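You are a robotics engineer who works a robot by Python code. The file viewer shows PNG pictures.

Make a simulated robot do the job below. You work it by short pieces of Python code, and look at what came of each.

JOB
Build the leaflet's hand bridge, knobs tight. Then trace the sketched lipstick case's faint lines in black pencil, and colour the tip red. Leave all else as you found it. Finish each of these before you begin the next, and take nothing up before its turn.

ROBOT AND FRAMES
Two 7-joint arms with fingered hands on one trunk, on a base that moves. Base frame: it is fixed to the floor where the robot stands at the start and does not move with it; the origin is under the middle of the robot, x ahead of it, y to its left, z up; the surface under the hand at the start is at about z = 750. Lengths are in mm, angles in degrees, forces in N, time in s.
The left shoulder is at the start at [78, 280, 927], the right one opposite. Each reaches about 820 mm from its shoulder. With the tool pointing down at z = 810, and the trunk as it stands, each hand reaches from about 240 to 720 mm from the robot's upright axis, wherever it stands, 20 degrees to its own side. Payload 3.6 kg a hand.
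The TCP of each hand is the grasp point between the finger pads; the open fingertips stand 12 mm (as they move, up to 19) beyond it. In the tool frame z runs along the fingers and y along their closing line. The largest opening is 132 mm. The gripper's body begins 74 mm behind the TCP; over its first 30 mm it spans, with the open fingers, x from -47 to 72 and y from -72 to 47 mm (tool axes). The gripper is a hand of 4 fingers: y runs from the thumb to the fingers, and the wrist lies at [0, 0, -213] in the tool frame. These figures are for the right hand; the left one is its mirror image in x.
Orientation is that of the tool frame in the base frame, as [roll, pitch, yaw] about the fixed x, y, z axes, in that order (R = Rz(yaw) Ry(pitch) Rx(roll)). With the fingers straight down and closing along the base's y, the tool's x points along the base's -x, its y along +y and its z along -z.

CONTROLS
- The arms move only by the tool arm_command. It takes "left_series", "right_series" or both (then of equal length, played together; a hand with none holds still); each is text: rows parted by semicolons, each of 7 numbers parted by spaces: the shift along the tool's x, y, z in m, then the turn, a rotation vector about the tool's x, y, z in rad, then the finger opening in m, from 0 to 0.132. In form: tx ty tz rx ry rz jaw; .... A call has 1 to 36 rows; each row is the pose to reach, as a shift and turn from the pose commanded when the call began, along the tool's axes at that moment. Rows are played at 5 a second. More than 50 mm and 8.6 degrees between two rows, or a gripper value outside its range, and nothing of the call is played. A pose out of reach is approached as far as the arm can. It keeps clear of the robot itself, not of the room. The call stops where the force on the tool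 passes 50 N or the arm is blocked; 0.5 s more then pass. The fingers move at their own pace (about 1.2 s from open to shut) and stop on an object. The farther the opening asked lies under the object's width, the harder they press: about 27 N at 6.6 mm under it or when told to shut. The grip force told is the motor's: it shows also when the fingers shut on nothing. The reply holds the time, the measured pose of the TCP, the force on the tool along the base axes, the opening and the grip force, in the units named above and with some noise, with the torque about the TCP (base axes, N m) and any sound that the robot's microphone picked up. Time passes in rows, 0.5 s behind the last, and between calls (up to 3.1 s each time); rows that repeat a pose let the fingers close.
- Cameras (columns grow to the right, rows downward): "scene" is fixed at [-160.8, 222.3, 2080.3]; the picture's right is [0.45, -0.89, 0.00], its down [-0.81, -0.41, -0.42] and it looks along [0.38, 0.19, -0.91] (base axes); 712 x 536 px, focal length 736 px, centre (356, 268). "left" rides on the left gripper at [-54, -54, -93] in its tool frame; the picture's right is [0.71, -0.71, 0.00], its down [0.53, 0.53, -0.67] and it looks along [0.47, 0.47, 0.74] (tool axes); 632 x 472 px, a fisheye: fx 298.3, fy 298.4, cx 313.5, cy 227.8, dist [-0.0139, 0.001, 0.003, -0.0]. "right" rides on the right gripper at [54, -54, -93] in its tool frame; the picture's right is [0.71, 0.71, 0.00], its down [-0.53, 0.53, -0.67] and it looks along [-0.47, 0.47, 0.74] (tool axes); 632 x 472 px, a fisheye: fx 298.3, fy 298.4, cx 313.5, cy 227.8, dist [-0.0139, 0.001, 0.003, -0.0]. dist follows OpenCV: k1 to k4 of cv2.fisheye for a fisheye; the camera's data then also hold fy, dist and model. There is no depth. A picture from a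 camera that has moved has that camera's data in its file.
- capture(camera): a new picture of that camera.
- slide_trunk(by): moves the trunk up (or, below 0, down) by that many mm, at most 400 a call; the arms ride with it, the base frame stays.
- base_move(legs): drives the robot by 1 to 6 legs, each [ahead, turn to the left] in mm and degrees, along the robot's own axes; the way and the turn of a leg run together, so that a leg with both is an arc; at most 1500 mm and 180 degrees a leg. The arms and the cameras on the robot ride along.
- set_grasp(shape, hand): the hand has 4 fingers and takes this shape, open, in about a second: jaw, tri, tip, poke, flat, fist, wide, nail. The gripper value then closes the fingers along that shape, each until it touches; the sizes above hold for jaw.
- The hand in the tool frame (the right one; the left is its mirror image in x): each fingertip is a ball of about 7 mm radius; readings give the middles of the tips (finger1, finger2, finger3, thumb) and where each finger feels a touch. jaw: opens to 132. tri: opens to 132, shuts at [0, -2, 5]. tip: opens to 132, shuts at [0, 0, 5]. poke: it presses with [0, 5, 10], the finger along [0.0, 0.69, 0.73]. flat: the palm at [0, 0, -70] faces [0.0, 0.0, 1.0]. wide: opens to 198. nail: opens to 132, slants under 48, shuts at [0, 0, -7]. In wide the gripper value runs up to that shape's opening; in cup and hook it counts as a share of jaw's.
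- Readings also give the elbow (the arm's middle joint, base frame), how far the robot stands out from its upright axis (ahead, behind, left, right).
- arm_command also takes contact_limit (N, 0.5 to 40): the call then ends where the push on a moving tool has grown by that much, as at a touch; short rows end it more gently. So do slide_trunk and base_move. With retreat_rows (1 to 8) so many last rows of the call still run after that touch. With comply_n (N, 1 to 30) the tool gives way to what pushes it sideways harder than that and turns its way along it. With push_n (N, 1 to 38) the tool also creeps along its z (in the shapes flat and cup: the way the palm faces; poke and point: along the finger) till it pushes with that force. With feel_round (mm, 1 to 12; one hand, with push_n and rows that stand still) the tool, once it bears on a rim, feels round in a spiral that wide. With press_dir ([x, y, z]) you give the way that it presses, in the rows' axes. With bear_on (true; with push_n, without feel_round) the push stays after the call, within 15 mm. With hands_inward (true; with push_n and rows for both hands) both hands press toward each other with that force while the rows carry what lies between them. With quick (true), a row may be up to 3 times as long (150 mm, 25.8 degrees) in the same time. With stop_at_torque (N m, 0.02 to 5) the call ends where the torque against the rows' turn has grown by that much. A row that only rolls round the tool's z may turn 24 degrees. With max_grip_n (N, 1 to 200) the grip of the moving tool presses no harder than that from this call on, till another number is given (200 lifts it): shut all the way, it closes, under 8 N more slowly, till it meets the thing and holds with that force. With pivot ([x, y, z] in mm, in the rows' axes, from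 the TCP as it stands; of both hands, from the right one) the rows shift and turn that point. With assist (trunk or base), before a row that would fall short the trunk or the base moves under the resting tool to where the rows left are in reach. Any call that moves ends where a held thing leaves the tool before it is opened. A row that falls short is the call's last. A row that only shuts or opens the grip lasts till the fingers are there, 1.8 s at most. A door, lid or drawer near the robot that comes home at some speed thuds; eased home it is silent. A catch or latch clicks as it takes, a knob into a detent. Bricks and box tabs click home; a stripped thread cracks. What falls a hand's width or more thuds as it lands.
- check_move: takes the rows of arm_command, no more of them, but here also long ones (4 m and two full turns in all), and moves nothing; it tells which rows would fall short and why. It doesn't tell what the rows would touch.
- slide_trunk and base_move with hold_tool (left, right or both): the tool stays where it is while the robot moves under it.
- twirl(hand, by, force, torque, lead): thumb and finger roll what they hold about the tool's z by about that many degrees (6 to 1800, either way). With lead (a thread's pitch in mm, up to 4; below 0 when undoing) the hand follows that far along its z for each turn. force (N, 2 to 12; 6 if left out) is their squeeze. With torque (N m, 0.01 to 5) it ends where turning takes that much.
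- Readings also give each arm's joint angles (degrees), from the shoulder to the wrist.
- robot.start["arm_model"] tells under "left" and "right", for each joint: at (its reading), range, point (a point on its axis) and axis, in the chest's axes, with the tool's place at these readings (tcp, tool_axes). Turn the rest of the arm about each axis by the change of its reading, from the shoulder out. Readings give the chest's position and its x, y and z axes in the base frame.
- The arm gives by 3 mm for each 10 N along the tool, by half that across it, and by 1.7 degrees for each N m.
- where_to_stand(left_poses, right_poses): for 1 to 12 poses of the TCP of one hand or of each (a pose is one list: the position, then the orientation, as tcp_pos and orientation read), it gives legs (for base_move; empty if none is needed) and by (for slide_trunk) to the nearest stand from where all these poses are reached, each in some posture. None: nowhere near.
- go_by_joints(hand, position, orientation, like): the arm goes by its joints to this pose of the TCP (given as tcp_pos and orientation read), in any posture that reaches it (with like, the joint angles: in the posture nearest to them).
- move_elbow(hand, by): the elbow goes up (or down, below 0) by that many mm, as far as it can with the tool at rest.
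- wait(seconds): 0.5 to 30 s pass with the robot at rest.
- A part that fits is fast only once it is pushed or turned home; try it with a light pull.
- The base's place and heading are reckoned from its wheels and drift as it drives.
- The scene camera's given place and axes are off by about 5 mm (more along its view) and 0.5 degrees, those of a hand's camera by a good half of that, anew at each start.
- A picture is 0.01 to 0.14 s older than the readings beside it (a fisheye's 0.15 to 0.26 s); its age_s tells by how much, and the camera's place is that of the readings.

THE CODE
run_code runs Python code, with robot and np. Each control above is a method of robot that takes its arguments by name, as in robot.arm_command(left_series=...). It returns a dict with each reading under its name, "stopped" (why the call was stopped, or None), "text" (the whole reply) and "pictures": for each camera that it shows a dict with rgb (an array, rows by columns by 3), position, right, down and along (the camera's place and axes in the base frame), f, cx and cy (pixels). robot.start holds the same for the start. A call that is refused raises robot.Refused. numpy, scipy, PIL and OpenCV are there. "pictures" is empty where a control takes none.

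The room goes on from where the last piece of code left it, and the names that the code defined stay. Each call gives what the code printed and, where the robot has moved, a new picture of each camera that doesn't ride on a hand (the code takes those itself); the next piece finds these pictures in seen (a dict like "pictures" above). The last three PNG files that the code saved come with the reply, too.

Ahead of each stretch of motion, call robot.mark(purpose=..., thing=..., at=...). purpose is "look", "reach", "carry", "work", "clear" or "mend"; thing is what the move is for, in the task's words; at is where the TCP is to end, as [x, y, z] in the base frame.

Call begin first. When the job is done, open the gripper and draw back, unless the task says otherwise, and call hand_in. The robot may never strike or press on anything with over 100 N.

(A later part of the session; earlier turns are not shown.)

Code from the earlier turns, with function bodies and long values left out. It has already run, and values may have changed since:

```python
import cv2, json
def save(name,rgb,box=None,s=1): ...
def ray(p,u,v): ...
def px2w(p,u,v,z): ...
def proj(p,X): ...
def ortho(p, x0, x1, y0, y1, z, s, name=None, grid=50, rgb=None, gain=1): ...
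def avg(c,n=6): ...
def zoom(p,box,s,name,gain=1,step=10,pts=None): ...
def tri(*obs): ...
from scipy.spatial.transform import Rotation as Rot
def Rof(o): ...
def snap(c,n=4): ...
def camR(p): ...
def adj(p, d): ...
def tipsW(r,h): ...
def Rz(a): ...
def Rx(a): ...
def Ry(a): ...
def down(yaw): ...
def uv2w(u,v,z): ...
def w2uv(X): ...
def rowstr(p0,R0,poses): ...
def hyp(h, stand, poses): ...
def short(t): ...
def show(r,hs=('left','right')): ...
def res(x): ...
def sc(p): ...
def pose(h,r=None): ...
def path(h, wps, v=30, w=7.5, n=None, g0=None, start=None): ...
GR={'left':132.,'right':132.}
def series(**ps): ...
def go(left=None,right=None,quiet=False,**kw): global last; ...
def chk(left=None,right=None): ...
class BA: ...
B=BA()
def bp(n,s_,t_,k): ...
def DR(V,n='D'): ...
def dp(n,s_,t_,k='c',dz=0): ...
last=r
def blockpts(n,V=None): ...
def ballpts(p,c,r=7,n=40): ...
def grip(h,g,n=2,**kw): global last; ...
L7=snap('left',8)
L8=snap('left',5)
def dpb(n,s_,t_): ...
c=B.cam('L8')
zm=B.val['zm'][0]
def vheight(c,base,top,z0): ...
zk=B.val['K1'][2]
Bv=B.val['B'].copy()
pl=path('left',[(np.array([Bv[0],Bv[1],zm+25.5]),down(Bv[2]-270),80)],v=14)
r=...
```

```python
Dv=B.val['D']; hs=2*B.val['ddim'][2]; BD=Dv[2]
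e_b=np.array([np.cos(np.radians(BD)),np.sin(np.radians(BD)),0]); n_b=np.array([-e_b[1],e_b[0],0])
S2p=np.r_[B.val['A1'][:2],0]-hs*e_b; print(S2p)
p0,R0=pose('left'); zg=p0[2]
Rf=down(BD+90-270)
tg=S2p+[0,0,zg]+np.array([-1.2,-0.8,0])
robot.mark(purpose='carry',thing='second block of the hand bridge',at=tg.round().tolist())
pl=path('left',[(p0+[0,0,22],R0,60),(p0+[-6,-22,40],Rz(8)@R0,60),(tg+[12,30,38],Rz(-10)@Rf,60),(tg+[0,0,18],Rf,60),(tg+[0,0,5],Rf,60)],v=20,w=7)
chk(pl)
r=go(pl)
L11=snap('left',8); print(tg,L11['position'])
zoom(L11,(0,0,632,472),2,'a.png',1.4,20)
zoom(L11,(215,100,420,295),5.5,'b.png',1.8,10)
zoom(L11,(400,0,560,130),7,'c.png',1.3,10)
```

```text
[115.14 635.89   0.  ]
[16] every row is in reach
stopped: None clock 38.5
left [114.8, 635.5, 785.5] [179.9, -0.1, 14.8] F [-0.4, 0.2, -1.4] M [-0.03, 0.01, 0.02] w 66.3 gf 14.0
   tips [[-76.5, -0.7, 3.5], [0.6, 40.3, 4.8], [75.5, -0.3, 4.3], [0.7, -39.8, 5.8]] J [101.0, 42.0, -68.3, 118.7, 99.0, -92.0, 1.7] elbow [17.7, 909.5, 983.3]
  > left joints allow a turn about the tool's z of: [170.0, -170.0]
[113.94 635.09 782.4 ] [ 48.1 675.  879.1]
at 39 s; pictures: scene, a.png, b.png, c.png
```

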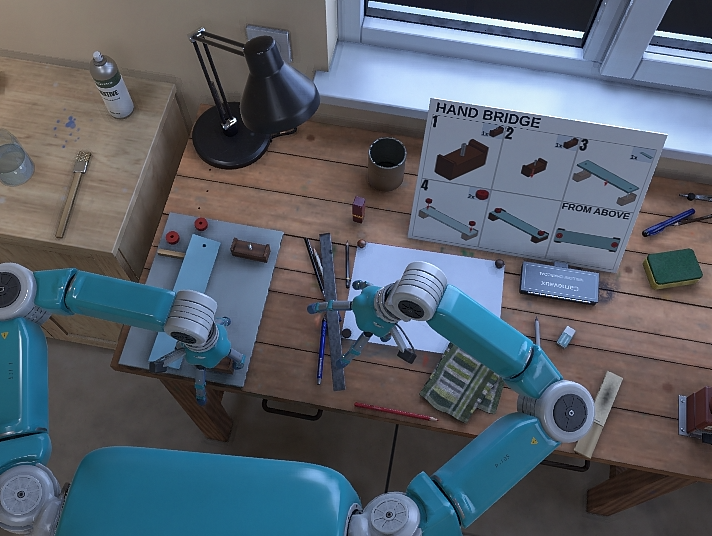

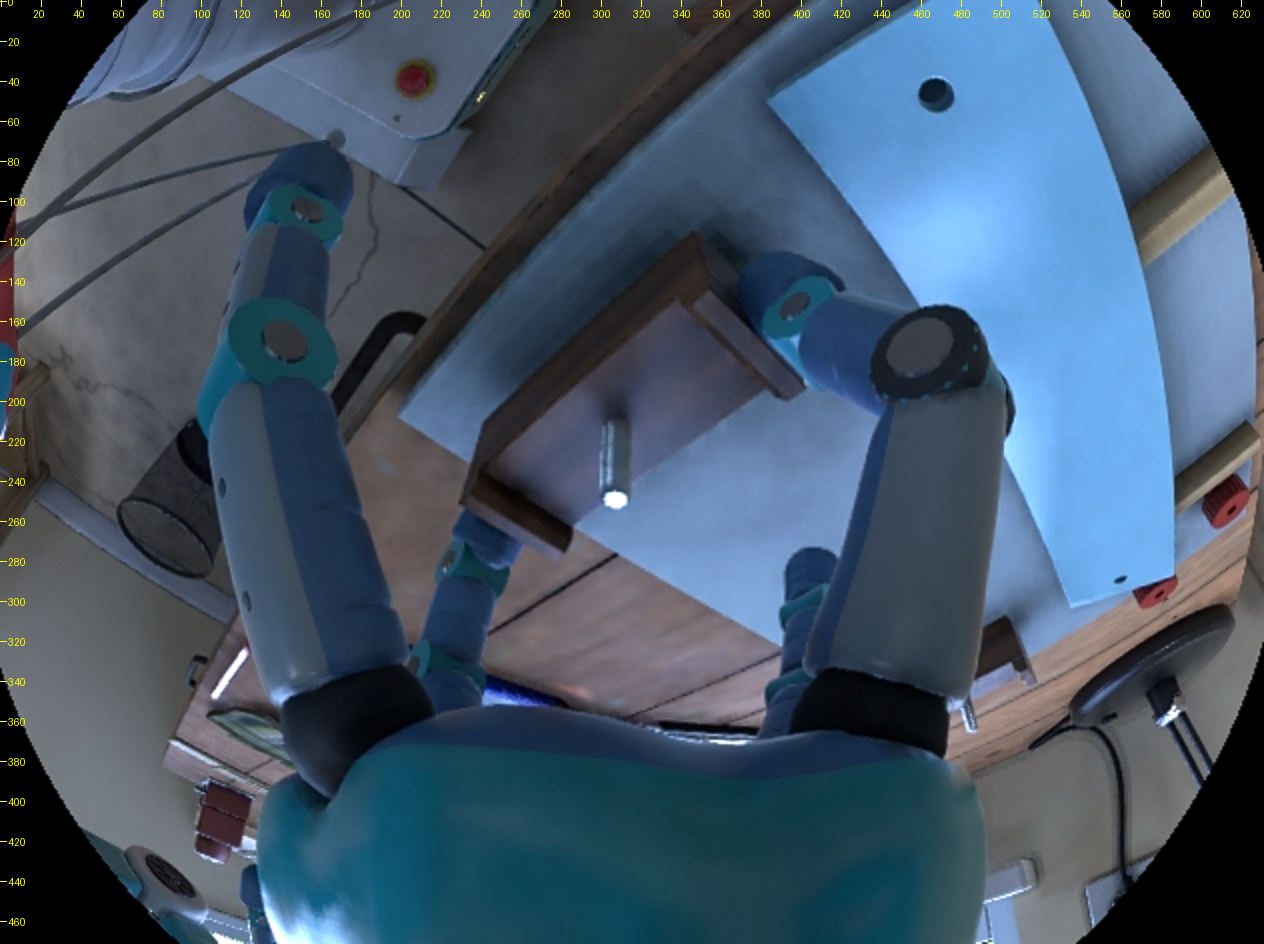

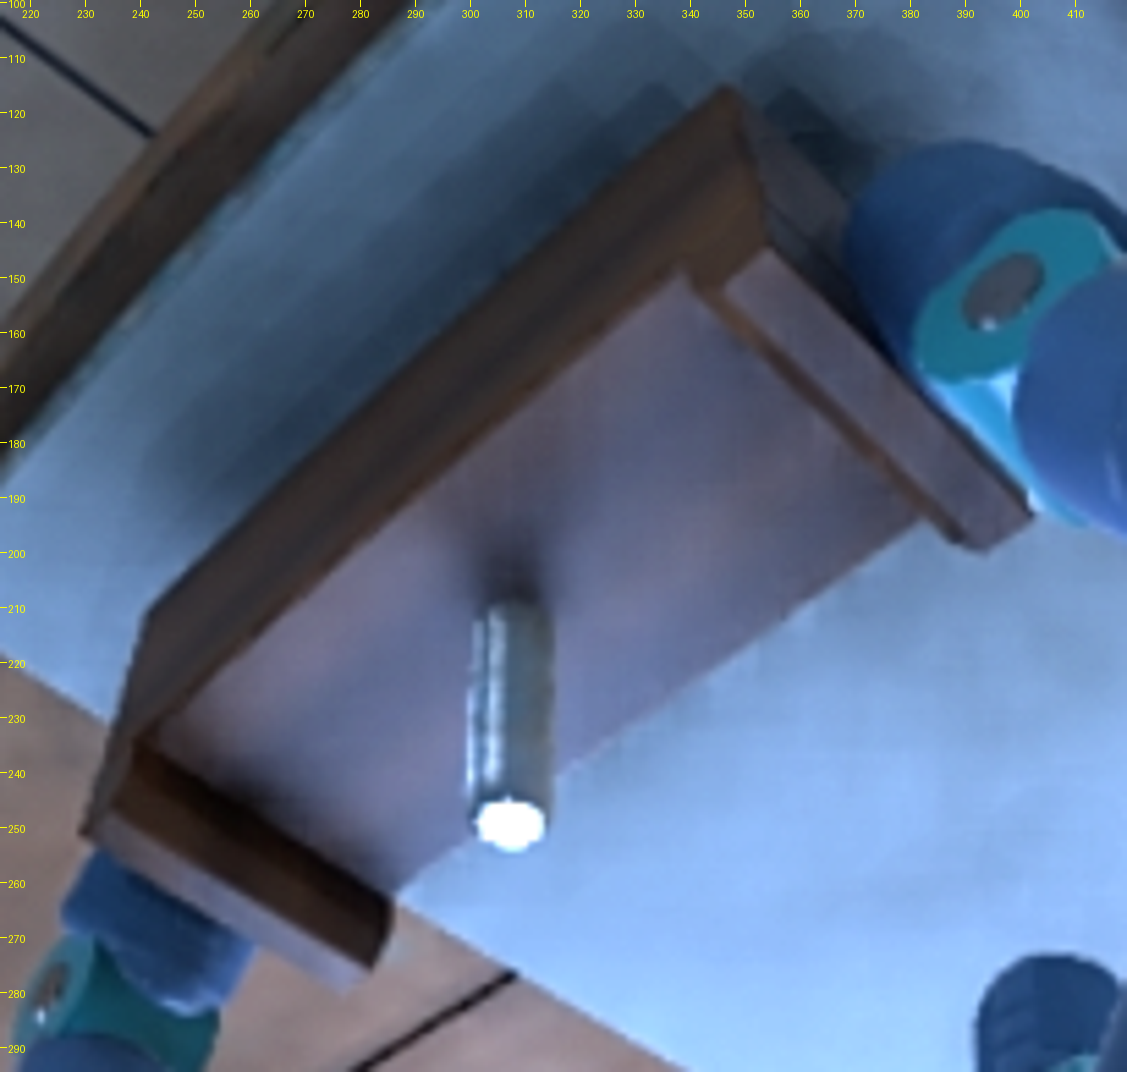

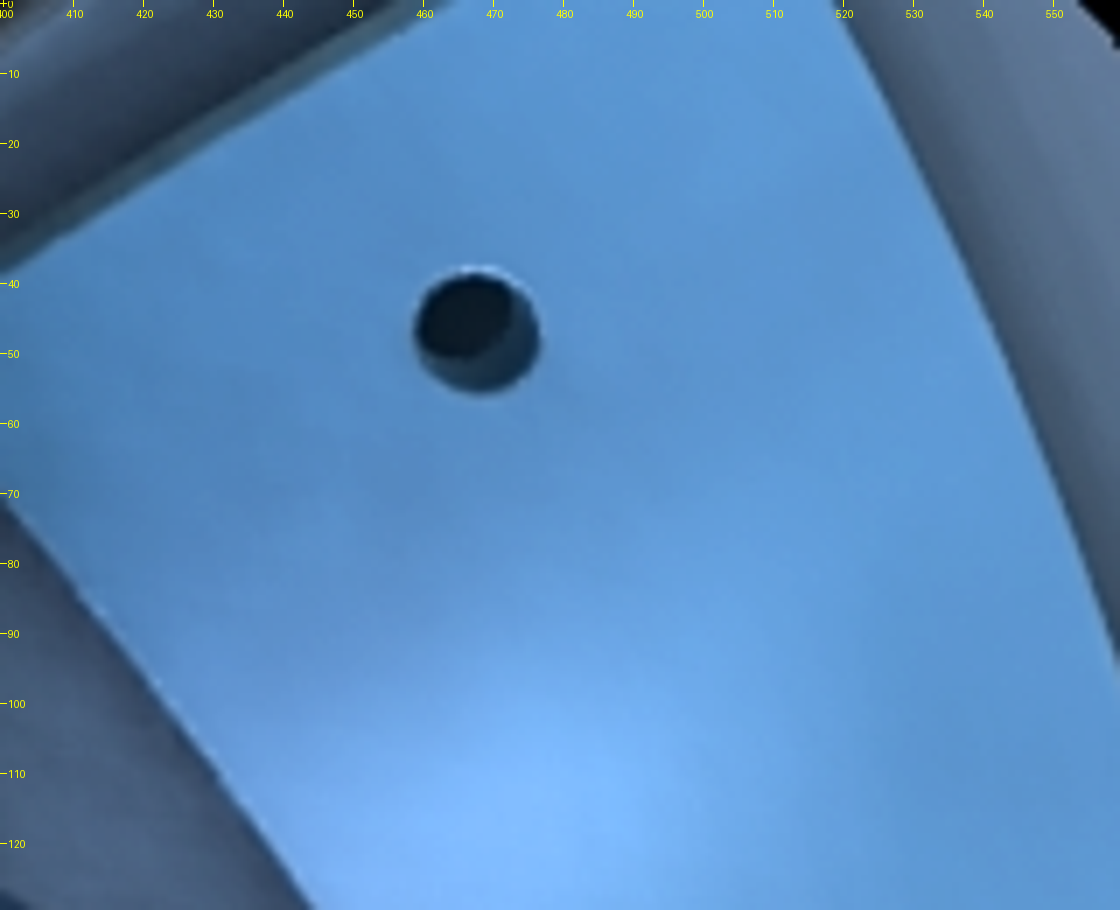

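```python
B.pic('L11',L11,'L',(.7,.7,.7,.002,.002,.002)); B.var('B1',[115,636,104.4]); B.var('B1z',[3.])
def bpz(n,s_,t_,k):
    f0=bp(n,s_,t_,k)
    def f(V): return f0(V)+np.array([0,0,V[n+'z'][0]])
    f.nm=f0.nm; return f
for s_,t_,k,u,v in [(1,1,'bot',347,114.7),(-1,1,'bot',241,211),(-1,1,'lip',228.8,251),(-1,-1,'lip',276.3,279.5),(1,-1,'lip',402.5,193.3),(1,1,'lip',354.5,144.7),(-1,1,'in',240,234.3),(-1,-1,'in',285,262.3),(1,-1,'in',382.7,193),(0,0,'top',307.3,249.3),(1,1,'in',339,148)]:
    B.see('L11',bpz('B1',s_,t_,k),(u,v),0.7)
B.see('L11',dp('D',-1,0,'h'),(467.5,47),0.4)
zoom(L11,(470,230,632,380),7,'a.png',1.5,10)
zoom(L11,(365,30,405,70),14,'b.png',1.5,5)
zoom(L11,(180,190,220,230),14,'c.png',1.5,5)
```

```text
at 39 s; pictures: a.png, b.png, c.png
```

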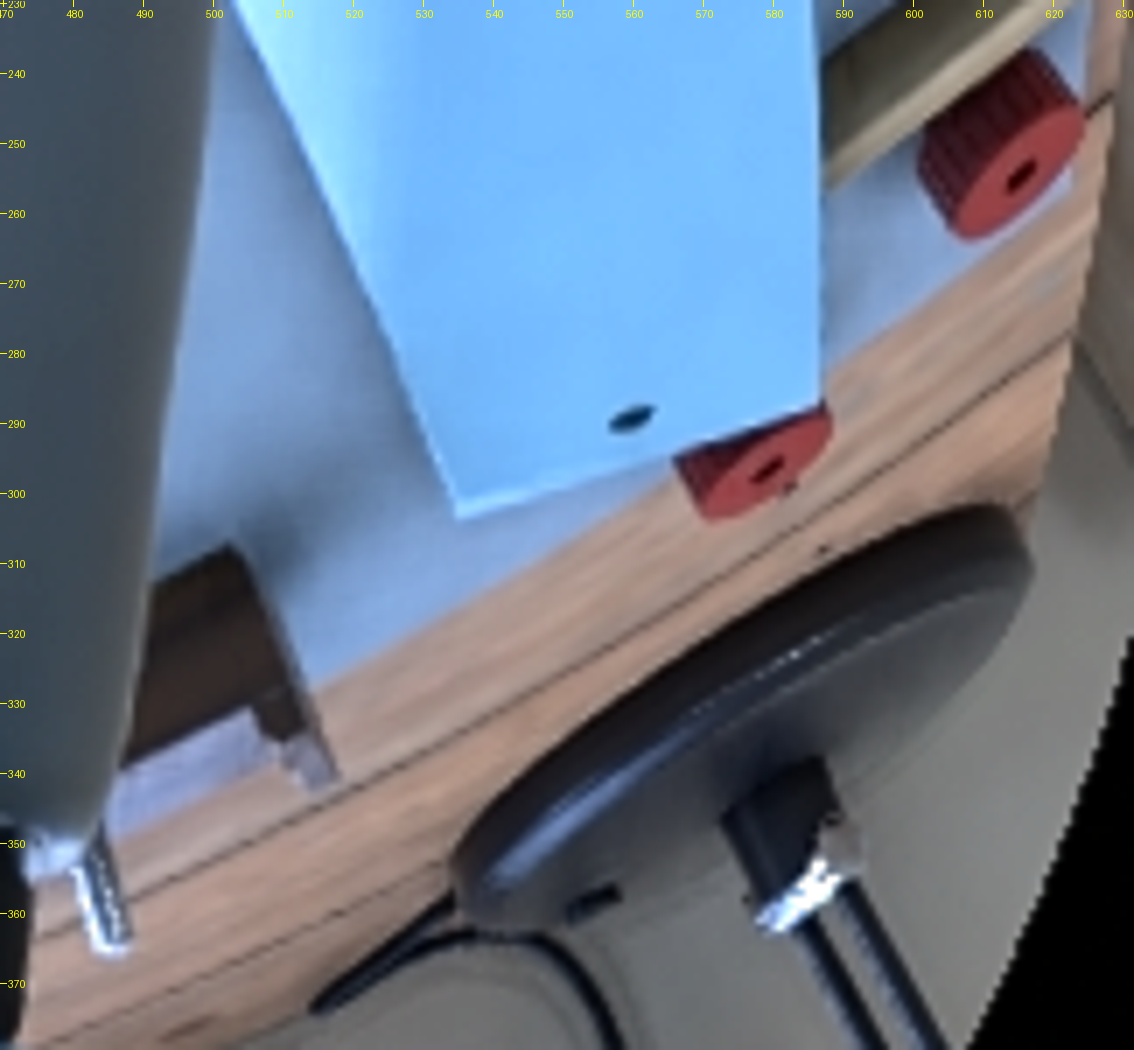

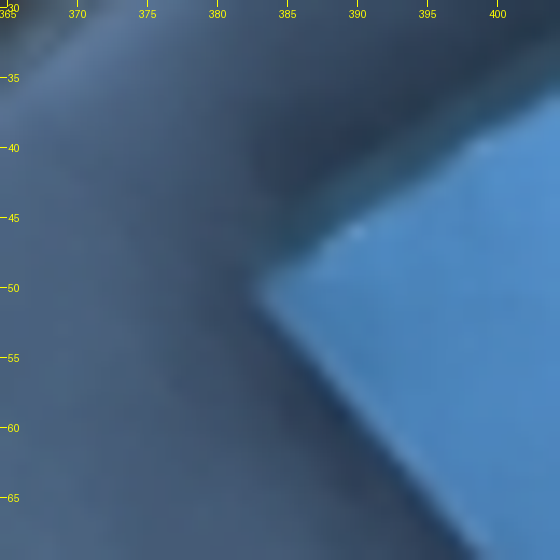

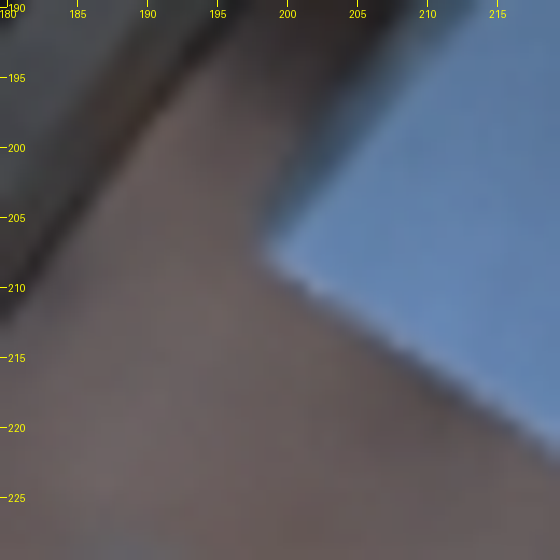

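```python
B.see('L11',dp('D',-1,-1),(382.3,50.3),0.5);B.see('L11',dp('D',1,-1),(534.7,304),0.5);B.see('L11',dp('D',1,1),(586.8,287),0.6);B.see('L11',dp('D',1,0,'h'),(559.7,289.3),0.4)
B.see('L11','K2',(615.3,254.8),0.5);B.see('L11','K1',(579,296.6),0.5);B.see('L11','matNR',(197.8,207.8),0.6);B.see('L11','nail2',(587,308),0.7)
B.see('L11',bp('A1',0,0,'top'),(485.3,364.8),0.6);B.see('L11',bp('A1',1,1,'bot'),(502.5,307),0.7);B.see('L11',bp('A1',1,-1,'lip'),(518,340.7),0.8)
B.solve(); B.p('dim','zm','A1','B1','B1z','D','ddim','th','cam_L','pic_L11')
d=B.val['A1'][:2]-B.val['B1'][:2]; print('studs',np.linalg.norm(d),np.degrees(np.arctan2(d[1],d[0])),'holes',2*B.val['ddim'][2])
print('rel far',np.r_[B.val['A1'][:2],0]-dp('D',1,0,'h')(B.val),'rel near',np.r_[B.val['B1'][:2],0]-dp('D',-1,0,'h')(B.val))
for n,hu,su,zz in (('L7',(476,45.7),(310,250.5),0),('L11',(467.5,47),(307.3,249.3),B.val['B1z'][0])):
    c=B.cam(n); h=px2w(c,*hu,B.val['D'][3]); s=px2w(c,*su,B.val['zm'][0]+B.val['dim'][5]+zz); print(n,(s-h)@e_b,(s-h)@n_b)
```

```text
rms 0.9
  big L2 B00top [311.  169.5] [0.28 2.24]
  big L3 A1-1bot [378. 121.] [0.54 1.72]
  big L11 B11-1in [382.7 193. ] [ 1.87 -0.01]
  big L11 nail2 [587. 308.] [-4.52 -7.01]
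dim [35.98 13.59 29.36 22.5  29.13 42.2 ] +- [0.14 0.08 0.14 0.26 0.25 0.3 ]
zm [757.86] +- [1.96]
A1 [343.43 694.96 104.21] +- [0.54 0.53 0.24]
B1 [113.75 636.88 105.07] +- [0.65 0.59 0.24]
B1z [5.6] +- [0.6]
D [197.07 754.37  14.71 769.89  14.92  -0.03] +- [0.41 0.4  0.14 1.97 0.33 0.1 ]
ddim [135.05  28.86 118.01] +- [0.36 0.14 0.33]
th [4.87] +- [0.36]
cam_L [ 1.66 -1.9  -1.86 -0.01  0.   -0.  ] +- [0.43 1.37 1.47 0.   0.   0.  ]
pic_L11 [ 0.62  0.62 -0.6  -0.   -0.   -0.  ] +- [0.62 0.58 0.54 0.   0.   0.  ]
studs 236.9093500095152 14.192908513256468 holes 236.0225688078076
rel far [  32.22  -89.37 -769.95] rel near [  30.82  -87.52 -769.84]
L7 8.871834849245044 -94.75832782833048
L11 7.91828045222597 -92.40188207204598
at 39 s; pictures: none, as the robot has not moved
```

```python
B.obs=[o for o in B.obs if not(o[0]=='L11' and getattr(o[1],'nm','')=='nail2')]
B.solve(); B.p('A1','B1','B1z','D','ddim')
d=B.val['A1'][:2]-B.val['B1'][:2]; err=np.linalg.norm(d)-2*B.val['ddim'][2]; print(err)
p0,R0=pose('left'); dyaw=104.25-B.val['B1'][2]
tg=p0+err*e_b
pl=path('left',[(tg+[0,0,-2],Rz(dyaw)@R0,60),(tg+[0,0,-7],Rz(dyaw)@R0,60)],v=1.6)
r=go(pl,contact_limit=2.5)
L12=snap('left',8)
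zoom(L12,(215,100,420,295),5.5,'b.png',1.8,10,proj(B.cam('L11'),blockpts('B1')+[0,0,B.val['B1z'][0]]))
def blob(p,uv,r=14,dark=True):
    g=p['rgb'].astype(float).mean(2); u0,v0=int(round(uv[0])),int(round(uv[1]))
    va=max(0,v0-r); w=g[va:v0+r+1,u0-r:u0+r+1]; w=cv2.resize(w,None,fx=6,fy=6,interpolation=cv2.INTER_CUBIC)
    bg=np.median(np.r_[w[0],w[-1],w[:,0],w[:,-1]]); th=bg*0.72 if dark else (bg+w.max())/2
    m=((w<th) if dark else (w>th)).astype(np.uint8); cs,_=cv2.findContours(m,cv2.RETR_EXTERNAL,cv2.CHAIN_APPROX_NONE); c=max(cs,key=len)
    (a,b),(A_,B_),an=cv2.fitEllipse(c); return np.array([(a+.5)/6-.5+u0-r,(b+.5)/6-.5+va]),A_/6,B_/6
print(blob(L7,(476,45.7)),blob(L11,(467.5,47)),blob(L12,(472,46),18))
print(blob(L7,(310,250.5),9,False),blob(L12,(307.3,249.3),9,False))
zoom(L12,(365,20,505,80),8,'c.png',1.3,5)
zoom(L12,(470,230,632,380),7,'a.png',1.5,10)
```

```text
rms 0.63
  big L2 B00top [311.  169.5] [0.26 2.23]
  big L3 A1-1bot [378. 121.] [0.49 1.75]
  big L11 B11-1in [382.7 193. ] [ 1.86 -0.03]
A1 [343.38 695.01 104.24] +- [0.54 0.53 0.24]
B1 [113.78 636.9  105.07] +- [0.64 0.58 0.24]
B1z [5.56] +- [0.6]
D [197.07 754.33  14.7  769.93  14.89  -0.02] +- [0.41 0.4  0.13 1.96 0.33 0.1 ]
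ddim [135.    28.83 117.97] +- [0.36 0.14 0.33]
0.8909982762214383
stopped: stopped in row 6 (left hand): the force on the tool changed by as much as was asked; the commanded pose now lies on the row's line, as far along as the tool got clock 40.4
left [113.3, 636.3, 781.8] [179.9, 0.1, 13.9] F [-0.2, 0.4, 1.3] M [0.01, 0.03, -0.02] w 66.3 gf 14.2
   tips [[-76.5, -0.7, 3.5], [0.6, 40.3, 4.8], [75.5, -0.3, 4.3], [0.7, -39.8, 5.8]] J [100.6, 41.8, -68.5, 118.8, 98.5, -91.8, 0.9] elbow [18.5, 909.4, 982.9]
  > left joints allow a turn about the tool's z of: [170.0, -170.0]
  > stopped in row 6 (left hand): the force on the tool changed by as much as was asked; the commanded pose now lies on the row's line, as far along as the tool got
(array([475.93,  45.94]), 17.15329869588216, 18.82640838623047) (array([467.6 ,  47.29]), 16.790887196858723, 18.310096740722656) (array([473.36,  47.93]), 17.622884114583332, 19.19314448038737)
(array([310.15, 250.65]), 7.1910661061604815, 10.482156753540039) (array([307.57, 250.09]), 7.515415191650391, 10.773646036783854)
at 40 s; pictures: scene, b.png, c.png, a.png
```

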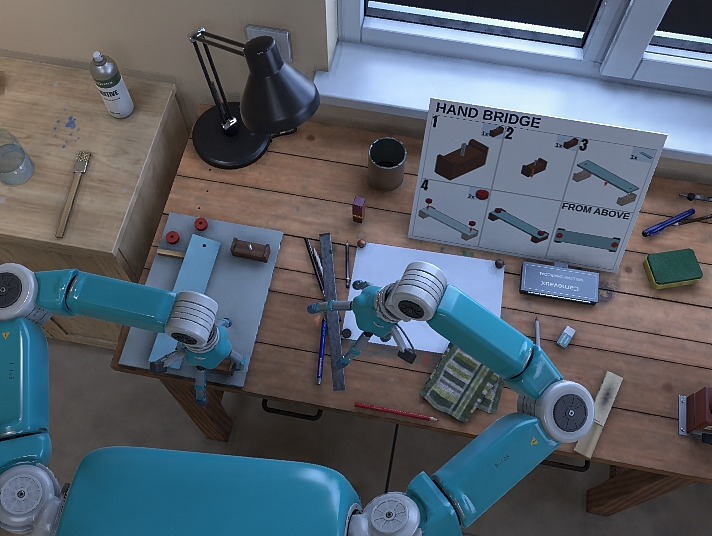

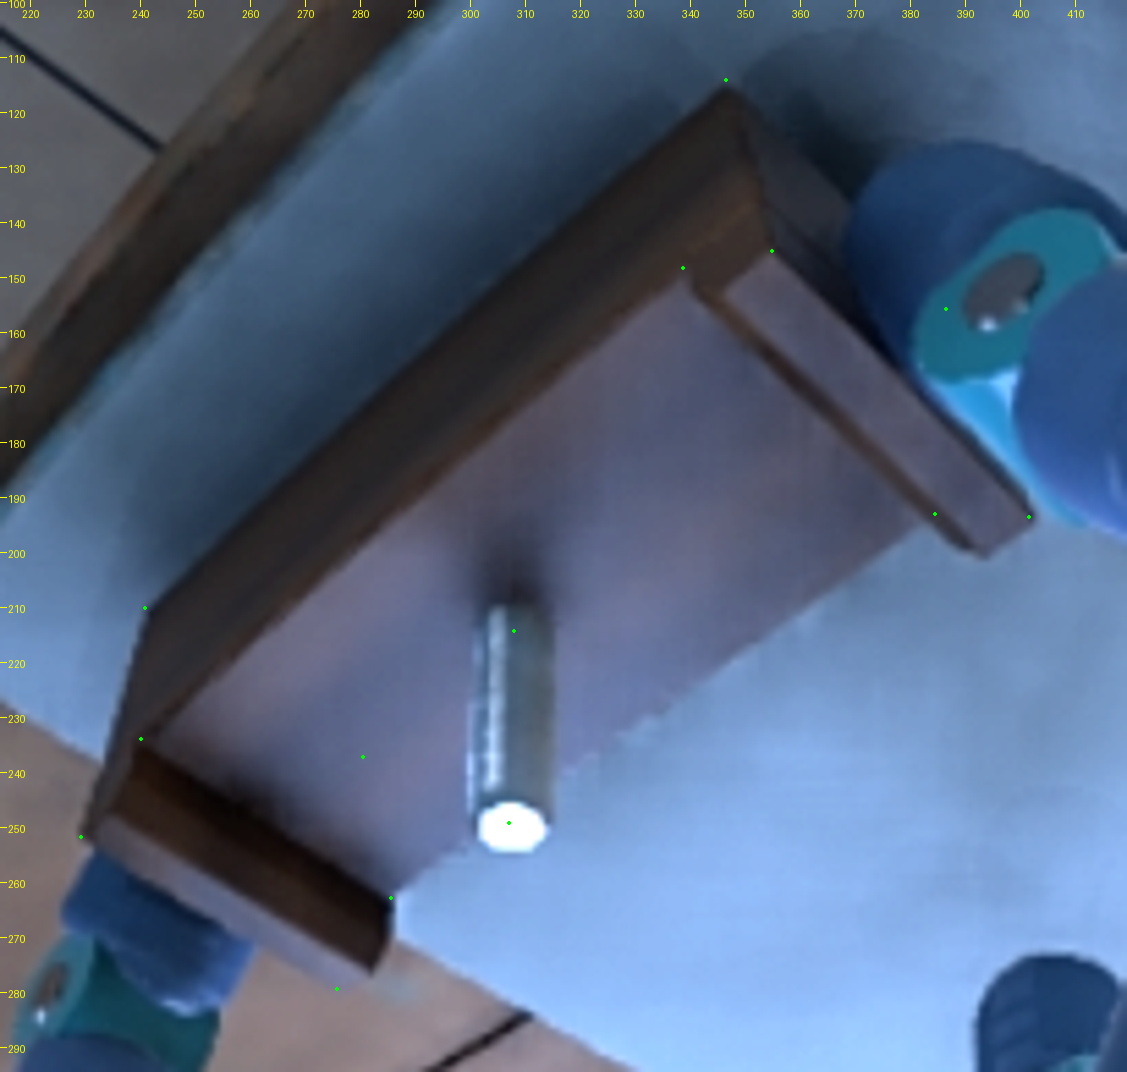

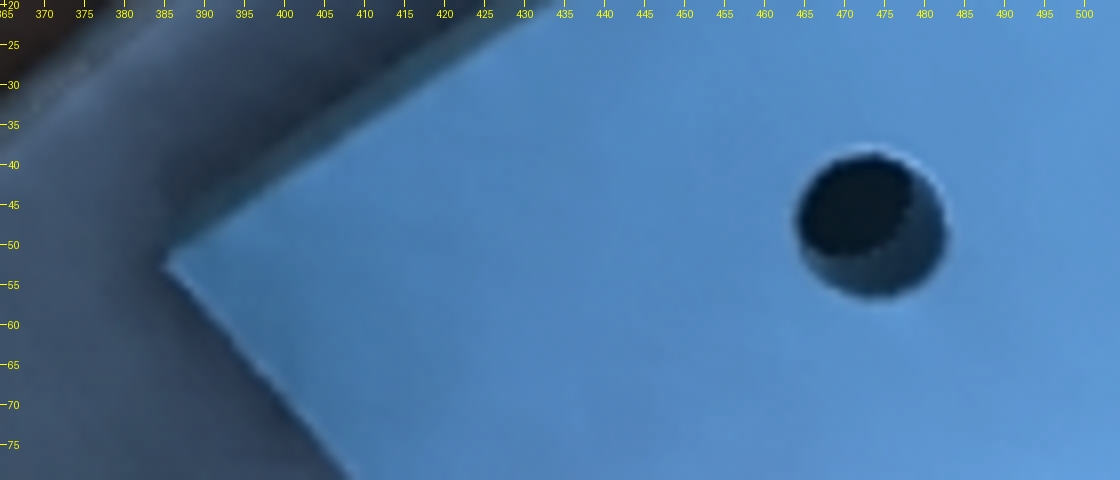

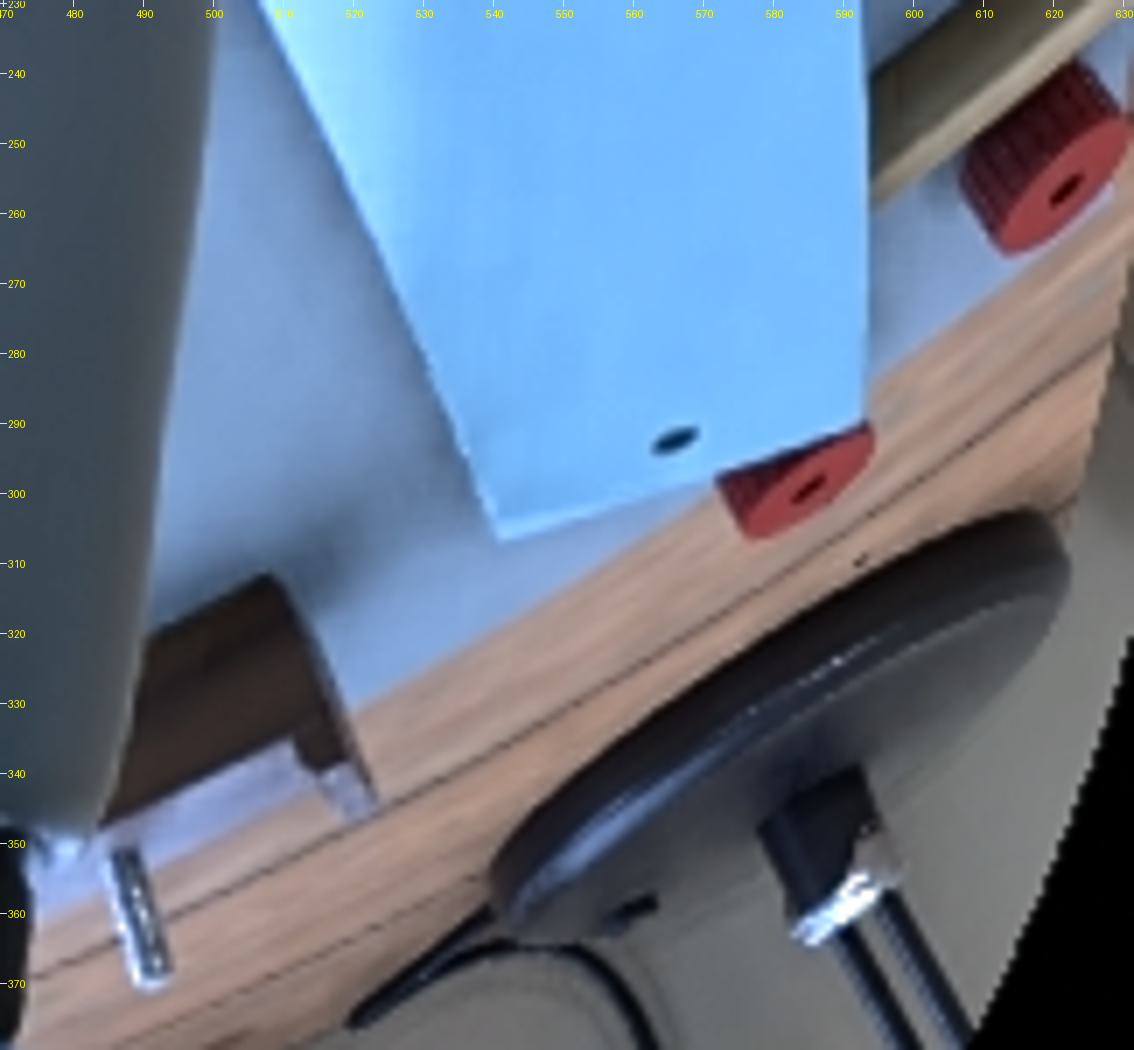

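```python
B.pic('L12',L12,'L',(.8,.8,.8,.002,.002,.002)); B.var('B2',[114,636,104.3])
for s_,t_,k,u,v in [(1,1,'bot',347,115.2),(-1,1,'bot',241,211.3),(-1,1,'lip',229,251.6),(-1,-1,'lip',276.6,280),(1,-1,'lip',403,194.2),(1,1,'lip',354.8,145.6),(-1,1,'in',240,235),(-1,-1,'in',285.3,263),(0,0,'top',307.5,250),(1,1,'in',339.3,149)]:
    B.see('L12',bp('B2',s_,t_,k),(u,v),0.7)
B.see('L12',dp('D',-1,0,'h'),(473.4,47.8),0.4)
B.see('L12',dp('D',-1,-1),(384.5,52.4),0.5);B.see('L12',dp('D',1,-1),(541,307.2),0.5);B.see('L12',dp('D',1,1),(593.3,289.5),0.6);B.see('L12',dp('D',1,0,'h'),(566,292.3),0.4)
B.see('L12','K2',(621.7,256.8),0.5);B.see('L12','K1',(585,299.2),0.5)
B.see('L12',bp('A1',0,0,'top'),(491,369.7),0.6);B.see('L12',bp('A1',1,1,'bot'),(508,311.3),0.7);B.see('L12',bp('A1',1,-1,'lip'),(523.5,344.5),0.8)
B.solve(); B.p('A1','B2','D','ddim','pic_L12')
d=B.val['A1'][:2]-B.val['B2'][:2]; print('studs',np.linalg.norm(d),np.degrees(np.arctan2(d[1],d[0])),'holes',2*B.val['ddim'][2])
BD=B.val['D'][2]; e_b=np.array([np.cos(np.radians(BD)),np.sin(np.radians(BD)),0]); n_b=np.array([-e_b[1],e_b[0],0])
for n,hu,su in (('L7',(475.93,45.94),(310.15,250.65)),('L12',(473.36,47.93),(307.57,250.09))):
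    c=B.cam(n); h=px2w(c,*hu,B.val['D'][3]); s=px2w(c,*su,B.val['zm'][0]+B.val['dim'][5]); print(n,(s-h)@e_b,(s-h)@n_b)
```

```text
rms 0.62
  big L2 B00top [311.  169.5] [0.26 2.22]
  big L3 A1-1bot [378. 121.] [0.54 1.82]
  big L11 B11-1in [382.7 193. ] [ 1.93 -0.02]
A1 [343.46 694.86 104.22] +- [0.53 0.51 0.23]
B2 [113.13 636.39 104.14] +- [0.56 0.55 0.23]
D [196.93 754.29  14.72 769.87  14.89  -0.03] +- [0.4  0.39 0.12 1.97 0.31 0.09]
ddim [135.18  28.9  118.14] +- [0.32 0.13 0.3 ]
pic_L12 [ 1.07  0.24  0.48  0.   -0.    0.  ] +- [0.54 0.48 0.44 0.   0.   0.  ]
studs 237.63067165279506 14.242636570154202 holes 236.28105771055453
L7 8.735281102963572 -94.76222381337017
L12 7.242124700062342 -92.61668687011556
at 40 s; pictures: none, as the robot has not moved
```

```python
def nudge(h,d,dR=np.eye(3),n=3,g=None,**kw):
    p0,R0=pose(h); g=GR[h] if g is None else g; rv=Rot.from_matrix(dR).as_rotvec()
    pl=[(p0+np.array(d,float)*(i+1)/n,Rot.from_rotvec(rv*(i+1)/n).as_matrix()@R0,g) for i in range(n)]
    return go(**{h:pl},**kw)
def spacing(p,ref=L12):
    hu=blob(p,(473,47),18)[0]; su=blob(p,(308,250),9,False)[0]
    c=B.cam('L12'); h=px2w(c,*hu,B.val['D'][3]); s=px2w(c,*su,B.val['zm'][0]+B.val['dim'][5]); print(hu,su,'along',(s-h)@e_b,'(want 8.7) across',(s-h)@n_b)
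r=nudge('left',1.4*e_b+[0,0,0.2],n=2)
L13=snap('left',6); spacing(L13); print(L13['position'],L12['position'],blob(L13,(566,292.3),7),blob(L12,(566,292.3),7))
```

```text
stopped: None clock 40.8
left [114.2, 636.3, 782.3] [179.8, 0.1, 13.9] F [0.4, -0.4, -0.3] M [0.02, -0.01, -0.01] w 66.3 gf 14.2
   tips [[-76.5, -0.7, 3.5], [0.6, 40.3, 4.8], [75.5, -0.3, 4.3], [0.7, -39.8, 5.8]] J [100.6, 41.8, -68.5, 118.6, 98.6, -91.8, 0.8] elbow [18.5, 909.4, 982.9]
  > left joints allow a turn about the tool's z of: [170.0, -170.0]
[472.26  46.84] [307.42 249.61] along 7.634118024276435 (want 8.7) across -92.32482038284971
[ 48.3 676.  875. ] [ 47.3 675.3 874.3] (array([565.83, 292.25]), 2.827691078186035, 6.633596420288086) (array([565.92, 292.53]), 2.7132546106974282, 6.740150451660156)
at 41 s; pictures: scene
```

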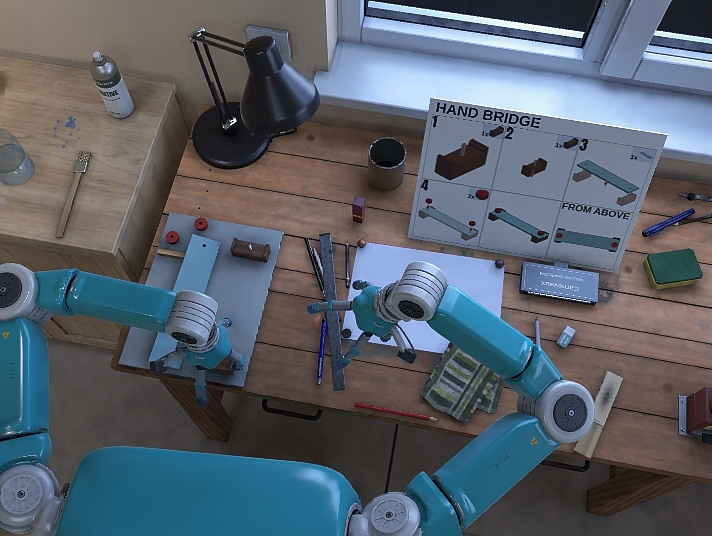

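```python
for i in range(3):
    p=snap('left',3); print(p['position'],p['age_s']); spacing(p)
print(last['text'])
```

```text
[ 48.3 676.  875. ] 0.168
[472.26  46.84] [307.43 249.61] along 7.634845596269013 (want 8.7) across -92.32382787347068
[ 48.3 676.  875. ] 0.168
[472.26  46.85] [307.43 249.6 ] along 7.630709216516848 (want 8.7) across -92.32294345731033
[ 48.3 676.  875. ] 0.168
[472.26  46.84] [307.43 249.61] along 7.6330070975563675 (want 8.7) across -92.3244775549243
clock: 40.8
left_tcp_pos: [114.2, 636.3, 782.3]
left_orientation: [179.8, 0.1, 13.9]
left_ft_force: [0.4, -0.4, -0.3]
left_moment: [0.02, -0.01, -0.01]
left_gripper_width: 66.3
left_gripper_force: 14.2
left_shape: tip
left_fingertips: [[-76.5, -0.7, 3.5], [0.6, 40.3, 4.8], [75.5, -0.3, 4.3], [0.7, -39.8, 5.8]]
left_touch: [-, [0.0, 35.3, 4.8], -, [-0.3, -35.2, 5.3]]
left_joint angles: [100.6, 41.8, -68.5, 118.6, 98.6, -91.8, 0.8]
left_elbow: [18.5, 909.4, 982.9]
right_tcp_pos: [257.5, 429.8, 881.8]
right_orientation: [150.1, -0.1, -163.9]
right_ft_force: [-0.2, 0.3, -0.7]
right_moment: [0.01, 0.0, 0.0]
right_gripper_width: 131.9
right_gripper_force: 0.0
right_shape: jaw
right_fingertips: [[71.8, 0.6, 5.2], [0.2, 72.1, 5.4], [-71.8, -0.1, 5.2], [0.3, -72.6, 4.6]]
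right_joint angles: [76.2, 69.5, -33.3, 118.0, 111.0, -85.3, -15.5]
right_elbow: [253.4, 69.6, 943.4]
left joints allow a turn about the tool's z of: [170.0, -170.0]
trunk travel left (down, up): [-205.0, 471.0]
robot x, y, heading: [-202.7, 435.2, 21.9]
stands out: [507.0, 260.0, 412.0, 585.0]
chest position: [-167.9, 451.9, 927.1]
chest axes: [[0.9134, 0.3633, -0.1837], [-0.3696, 0.9292, 0.0], [0.1707, 0.0679, 0.983]]
at 41 s; pictures: none, as the robot has not moved
```

```python
r=nudge('left',1.1*e_b,n=2)
L13=snap('left',6); spacing(L13); print(L13['position'],blob(L13,(566,292.3),7))
```

```text
stopped: None clock 41.7
left [116.5, 636.4, 783.4] [179.8, 0.1, 13.9] F [0.1, -0.2, -0.9] M [0.0, 0.0, 0.02] w 66.3 gf 14.3
   tips [[-76.5, -0.7, 3.5], [0.6, 40.3, 4.8], [75.5, -0.3, 4.3], [0.7, -39.8, 5.8]] J [100.6, 41.9, -68.5, 118.2, 98.6, -91.9, 0.3] elbow [16.9, 909.0, 983.8]
  > left joints allow a turn about the tool's z of: [170.0, -170.0]
[467.77  41.8 ] [307.42 249.58] along 10.246959334350938 (want 8.7) across -91.89190267474072
[ 51.2 677.2 874.9] (array([565.21, 291.26]), 2.7167946497599282, 6.907290776570638)
at 42 s; pictures: scene
```

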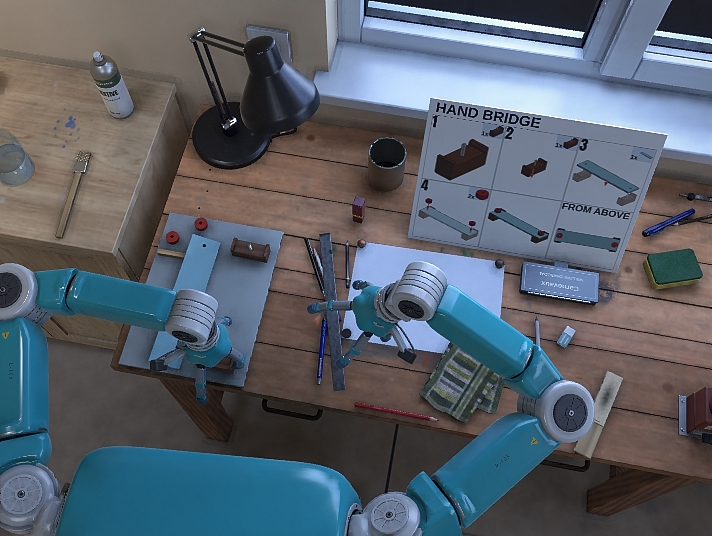

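```python
def nudge(h,d,dR=np.eye(3),n=2,hold=1,g=None,**kw):
    p0,R0=pose(h); g=GR[h] if g is None else g; rv=Rot.from_matrix(dR).as_rotvec()
    pl=[(p0+np.array(d,float)*(i+1)/n,Rot.from_rotvec(rv*(i+1)/n).as_matrix()@R0,g) for i in range(n)]
    return go(**{h:pl+[pl[-1]]*hold},**kw)
r=nudge('left',-0.9*e_b+[0,0,-1.4],n=2,hold=2)
L13=snap('left',6); spacing(L13); print(L13['position'],blob(L13,(566,292.3),7),blob(L13,(472,46),18))
```

```text
stopped: None clock 42.5
left [115.9, 635.8, 781.7] [179.8, 0.1, 13.9] F [0.3, 0.0, 0.7] M [0.01, 0.0, -0.03] w 66.3 gf 13.9
   tips [[-76.5, -0.7, 3.5], [0.6, 40.3, 4.8], [75.5, -0.3, 4.3], [0.7, -39.8, 5.8]] J [100.5, 41.8, -68.6, 118.2, 98.4, -91.9, 0.4] elbow [21.5, 910.8, 983.9]
  > left joints allow a turn about the tool's z of: [170.0, -170.0]
[469.44  42.54] [307.46 250.  ] along 9.792878168100218 (want 8.7) across -92.46105463244598
[ 50.5 676.2 874.2] (array([565.65, 291.5 ]), 2.8202311197916665, 6.692900975545247) (array([469.44,  42.53]), 17.752989451090496, 19.2972895304362)
at 43 s; pictures: scene
```

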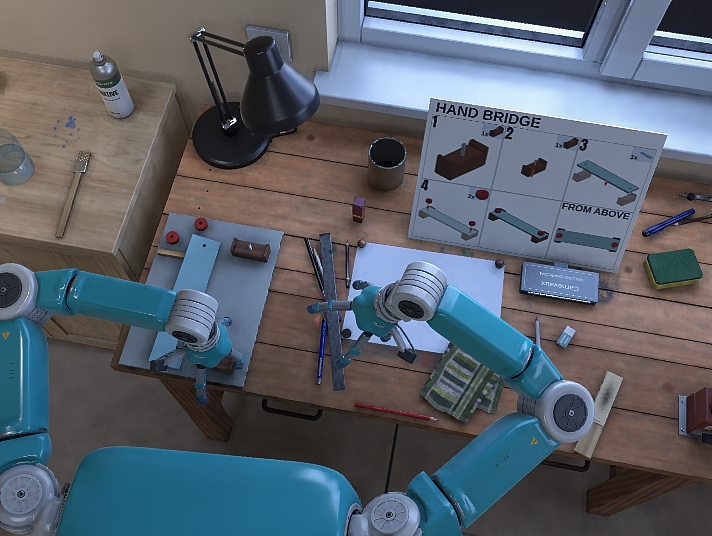

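```python
r=nudge('left',-0.9*e_b,n=1,hold=3)
L13=snap('left',6); spacing(L13); print(L13['position'],blob(L13,(566,292.3),7),blob(L13,(472,46),18))
```

```text
stopped: None clock 43.4
left [115.2, 636.0, 781.4] [179.9, 0.1, 13.9] F [-0.1, 0.6, 0.9] M [-0.03, 0.06, 0.01] w 66.3 gf 14.0
   tips [[-76.5, -0.7, 3.5], [0.6, 40.3, 4.8], [75.5, -0.3, 4.3], [0.7, -39.8, 5.8]] J [100.5, 41.8, -68.5, 118.4, 98.5, -91.9, 0.5] elbow [21.5, 910.8, 983.9]
  > left joints allow a turn about the tool's z of: [170.0, -170.0]
[470.13  44.78] [307.49 249.85] along 8.88220775014555 (want 8.7) across -92.12047879982731
[ 50.2 676.9 875.2] (array([565.49, 292.12]), 2.7731806437174478, 6.638123194376628) (array([470.13,  44.78]), 17.7617670694987, 19.22937266031901)
at 43 s; pictures: scene
```

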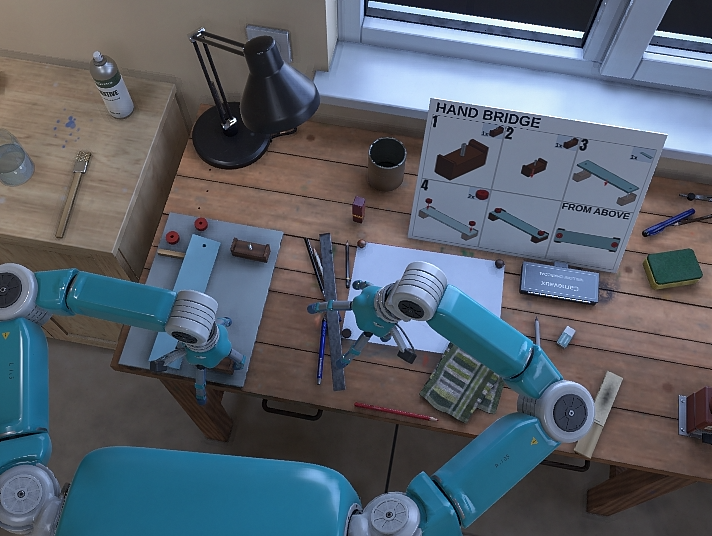

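```python
robot.mark(purpose='clear',thing='second block of the hand bridge',at=[115,636,825])
r=grip('left',82,3)
L14=snap('left',8); spacing(L14); print(L14['position'],blob(L14,(566,292.3),7),blob(L14,(472,46),18))
zoom(L14,(215,100,420,295),5.5,'b.png',1.8,10,proj(B.cam('L12'),blockpts('B2')))
```

```text
stopped: None clock 45.1
left [115.3, 635.9, 781.0] [179.8, 0.1, 13.9] F [0.5, 0.8, 0.2] M [0.01, 0.01, 0.01] w 81.9 gf 0.0
   tips [[-95.7, 0.8, -8.8], [-0.2, 46.7, 5.3], [89.6, -0.1, -4.4], [0.0, -48.4, 4.7]] J [100.5, 41.8, -68.5, 118.4, 98.4, -91.8, 0.6] elbow [20.7, 909.0, 978.7]
  > left joints allow a turn about the tool's z of: [170.0, -170.0]
[470.98  44.72] [307.67 250.48] along 8.981141442714128 (want 8.7) across -92.62773157932446
[ 50.3 676.8 874.7] (array([565.9 , 292.31]), 2.799769401550293, 6.85992431640625) (array([470.98,  44.72]), 17.724491119384766, 19.277572631835938)
at 45 s; pictures: scene, b.png
```

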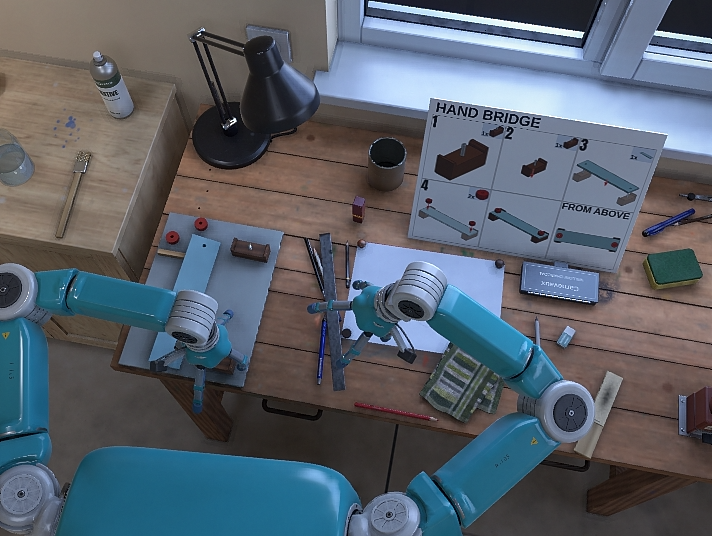

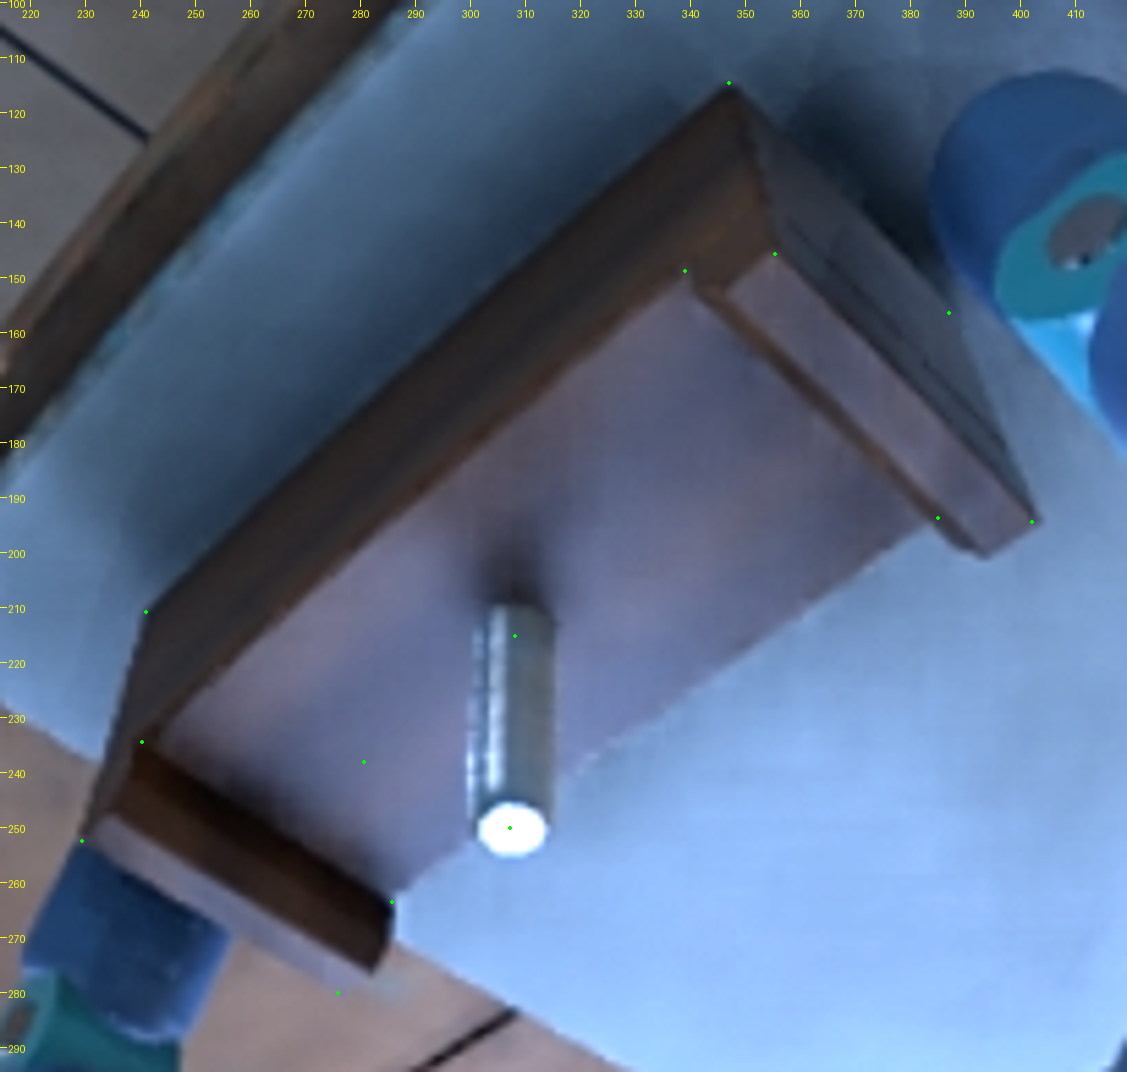

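```python
B.var('B3',np.r_[B.val['B2'][:2]+1.65*e_b[:2],104.15],[.3,.3,.2])
Dc=np.r_[B.val['D'][:2],0]; zm=B.val['zm'][0]
RD=down(BD+135)
gc=Dc+12*e_b+2*n_b
robot.mark(purpose='reach',thing='deck of the hand bridge',at=(gc+[0,0,zm+13]).round().tolist())
p0,R0=pose('left')
pl=path('left',[(p0+[0,0,24],R0,82),(p0+[10,14,44],Rz(-6)@R0,84),(gc+[0,0,zm+58],RD,100)],v=24)
chk(pl)
r=go(pl,quiet=True)
r=robot.set_grasp(shape='jaw',hand='left'); last=r; GR['left']=132; show(r,('left',))
L15=snap('left',6); B.pic('L15',L15,'L',(.7,.7,.7,.002,.002,.002))
def deckpts(n='D'): return np.array([dp(n,s,t)(B.val) for s in(1,-1) for t in(1,-1)]+[dp(n,s,0,'h')(B.val) for s in(1,-1)])
zoom(L15,(0,0,632,472),2.2,'a.png',1.3,20,proj(B.cam('L15'),np.r_[deckpts(),blockpts('A1'),blockpts('B3')]))
```

```text
[10] every row is in reach
stopped: None clock 48.5
left [207.3, 760.7, 815.0] [180.0, 0.0, -30.3] F [0.1, 1.0, -0.8] M [-0.02, 0.0, -0.02] w 131.3 gf 0.0
   tips [[-73.4, -0.1, 4.6], [0.2, 73.1, 5.8], [72.7, 0.1, 5.4], [0.0, -73.2, 5.5]] J [96.5, 49.5, -62.7, 96.0, 96.4, -99.9, -73.9] elbow [-8.8, 943.9, 977.1]
at 49 s; pictures: scene, a.png
```

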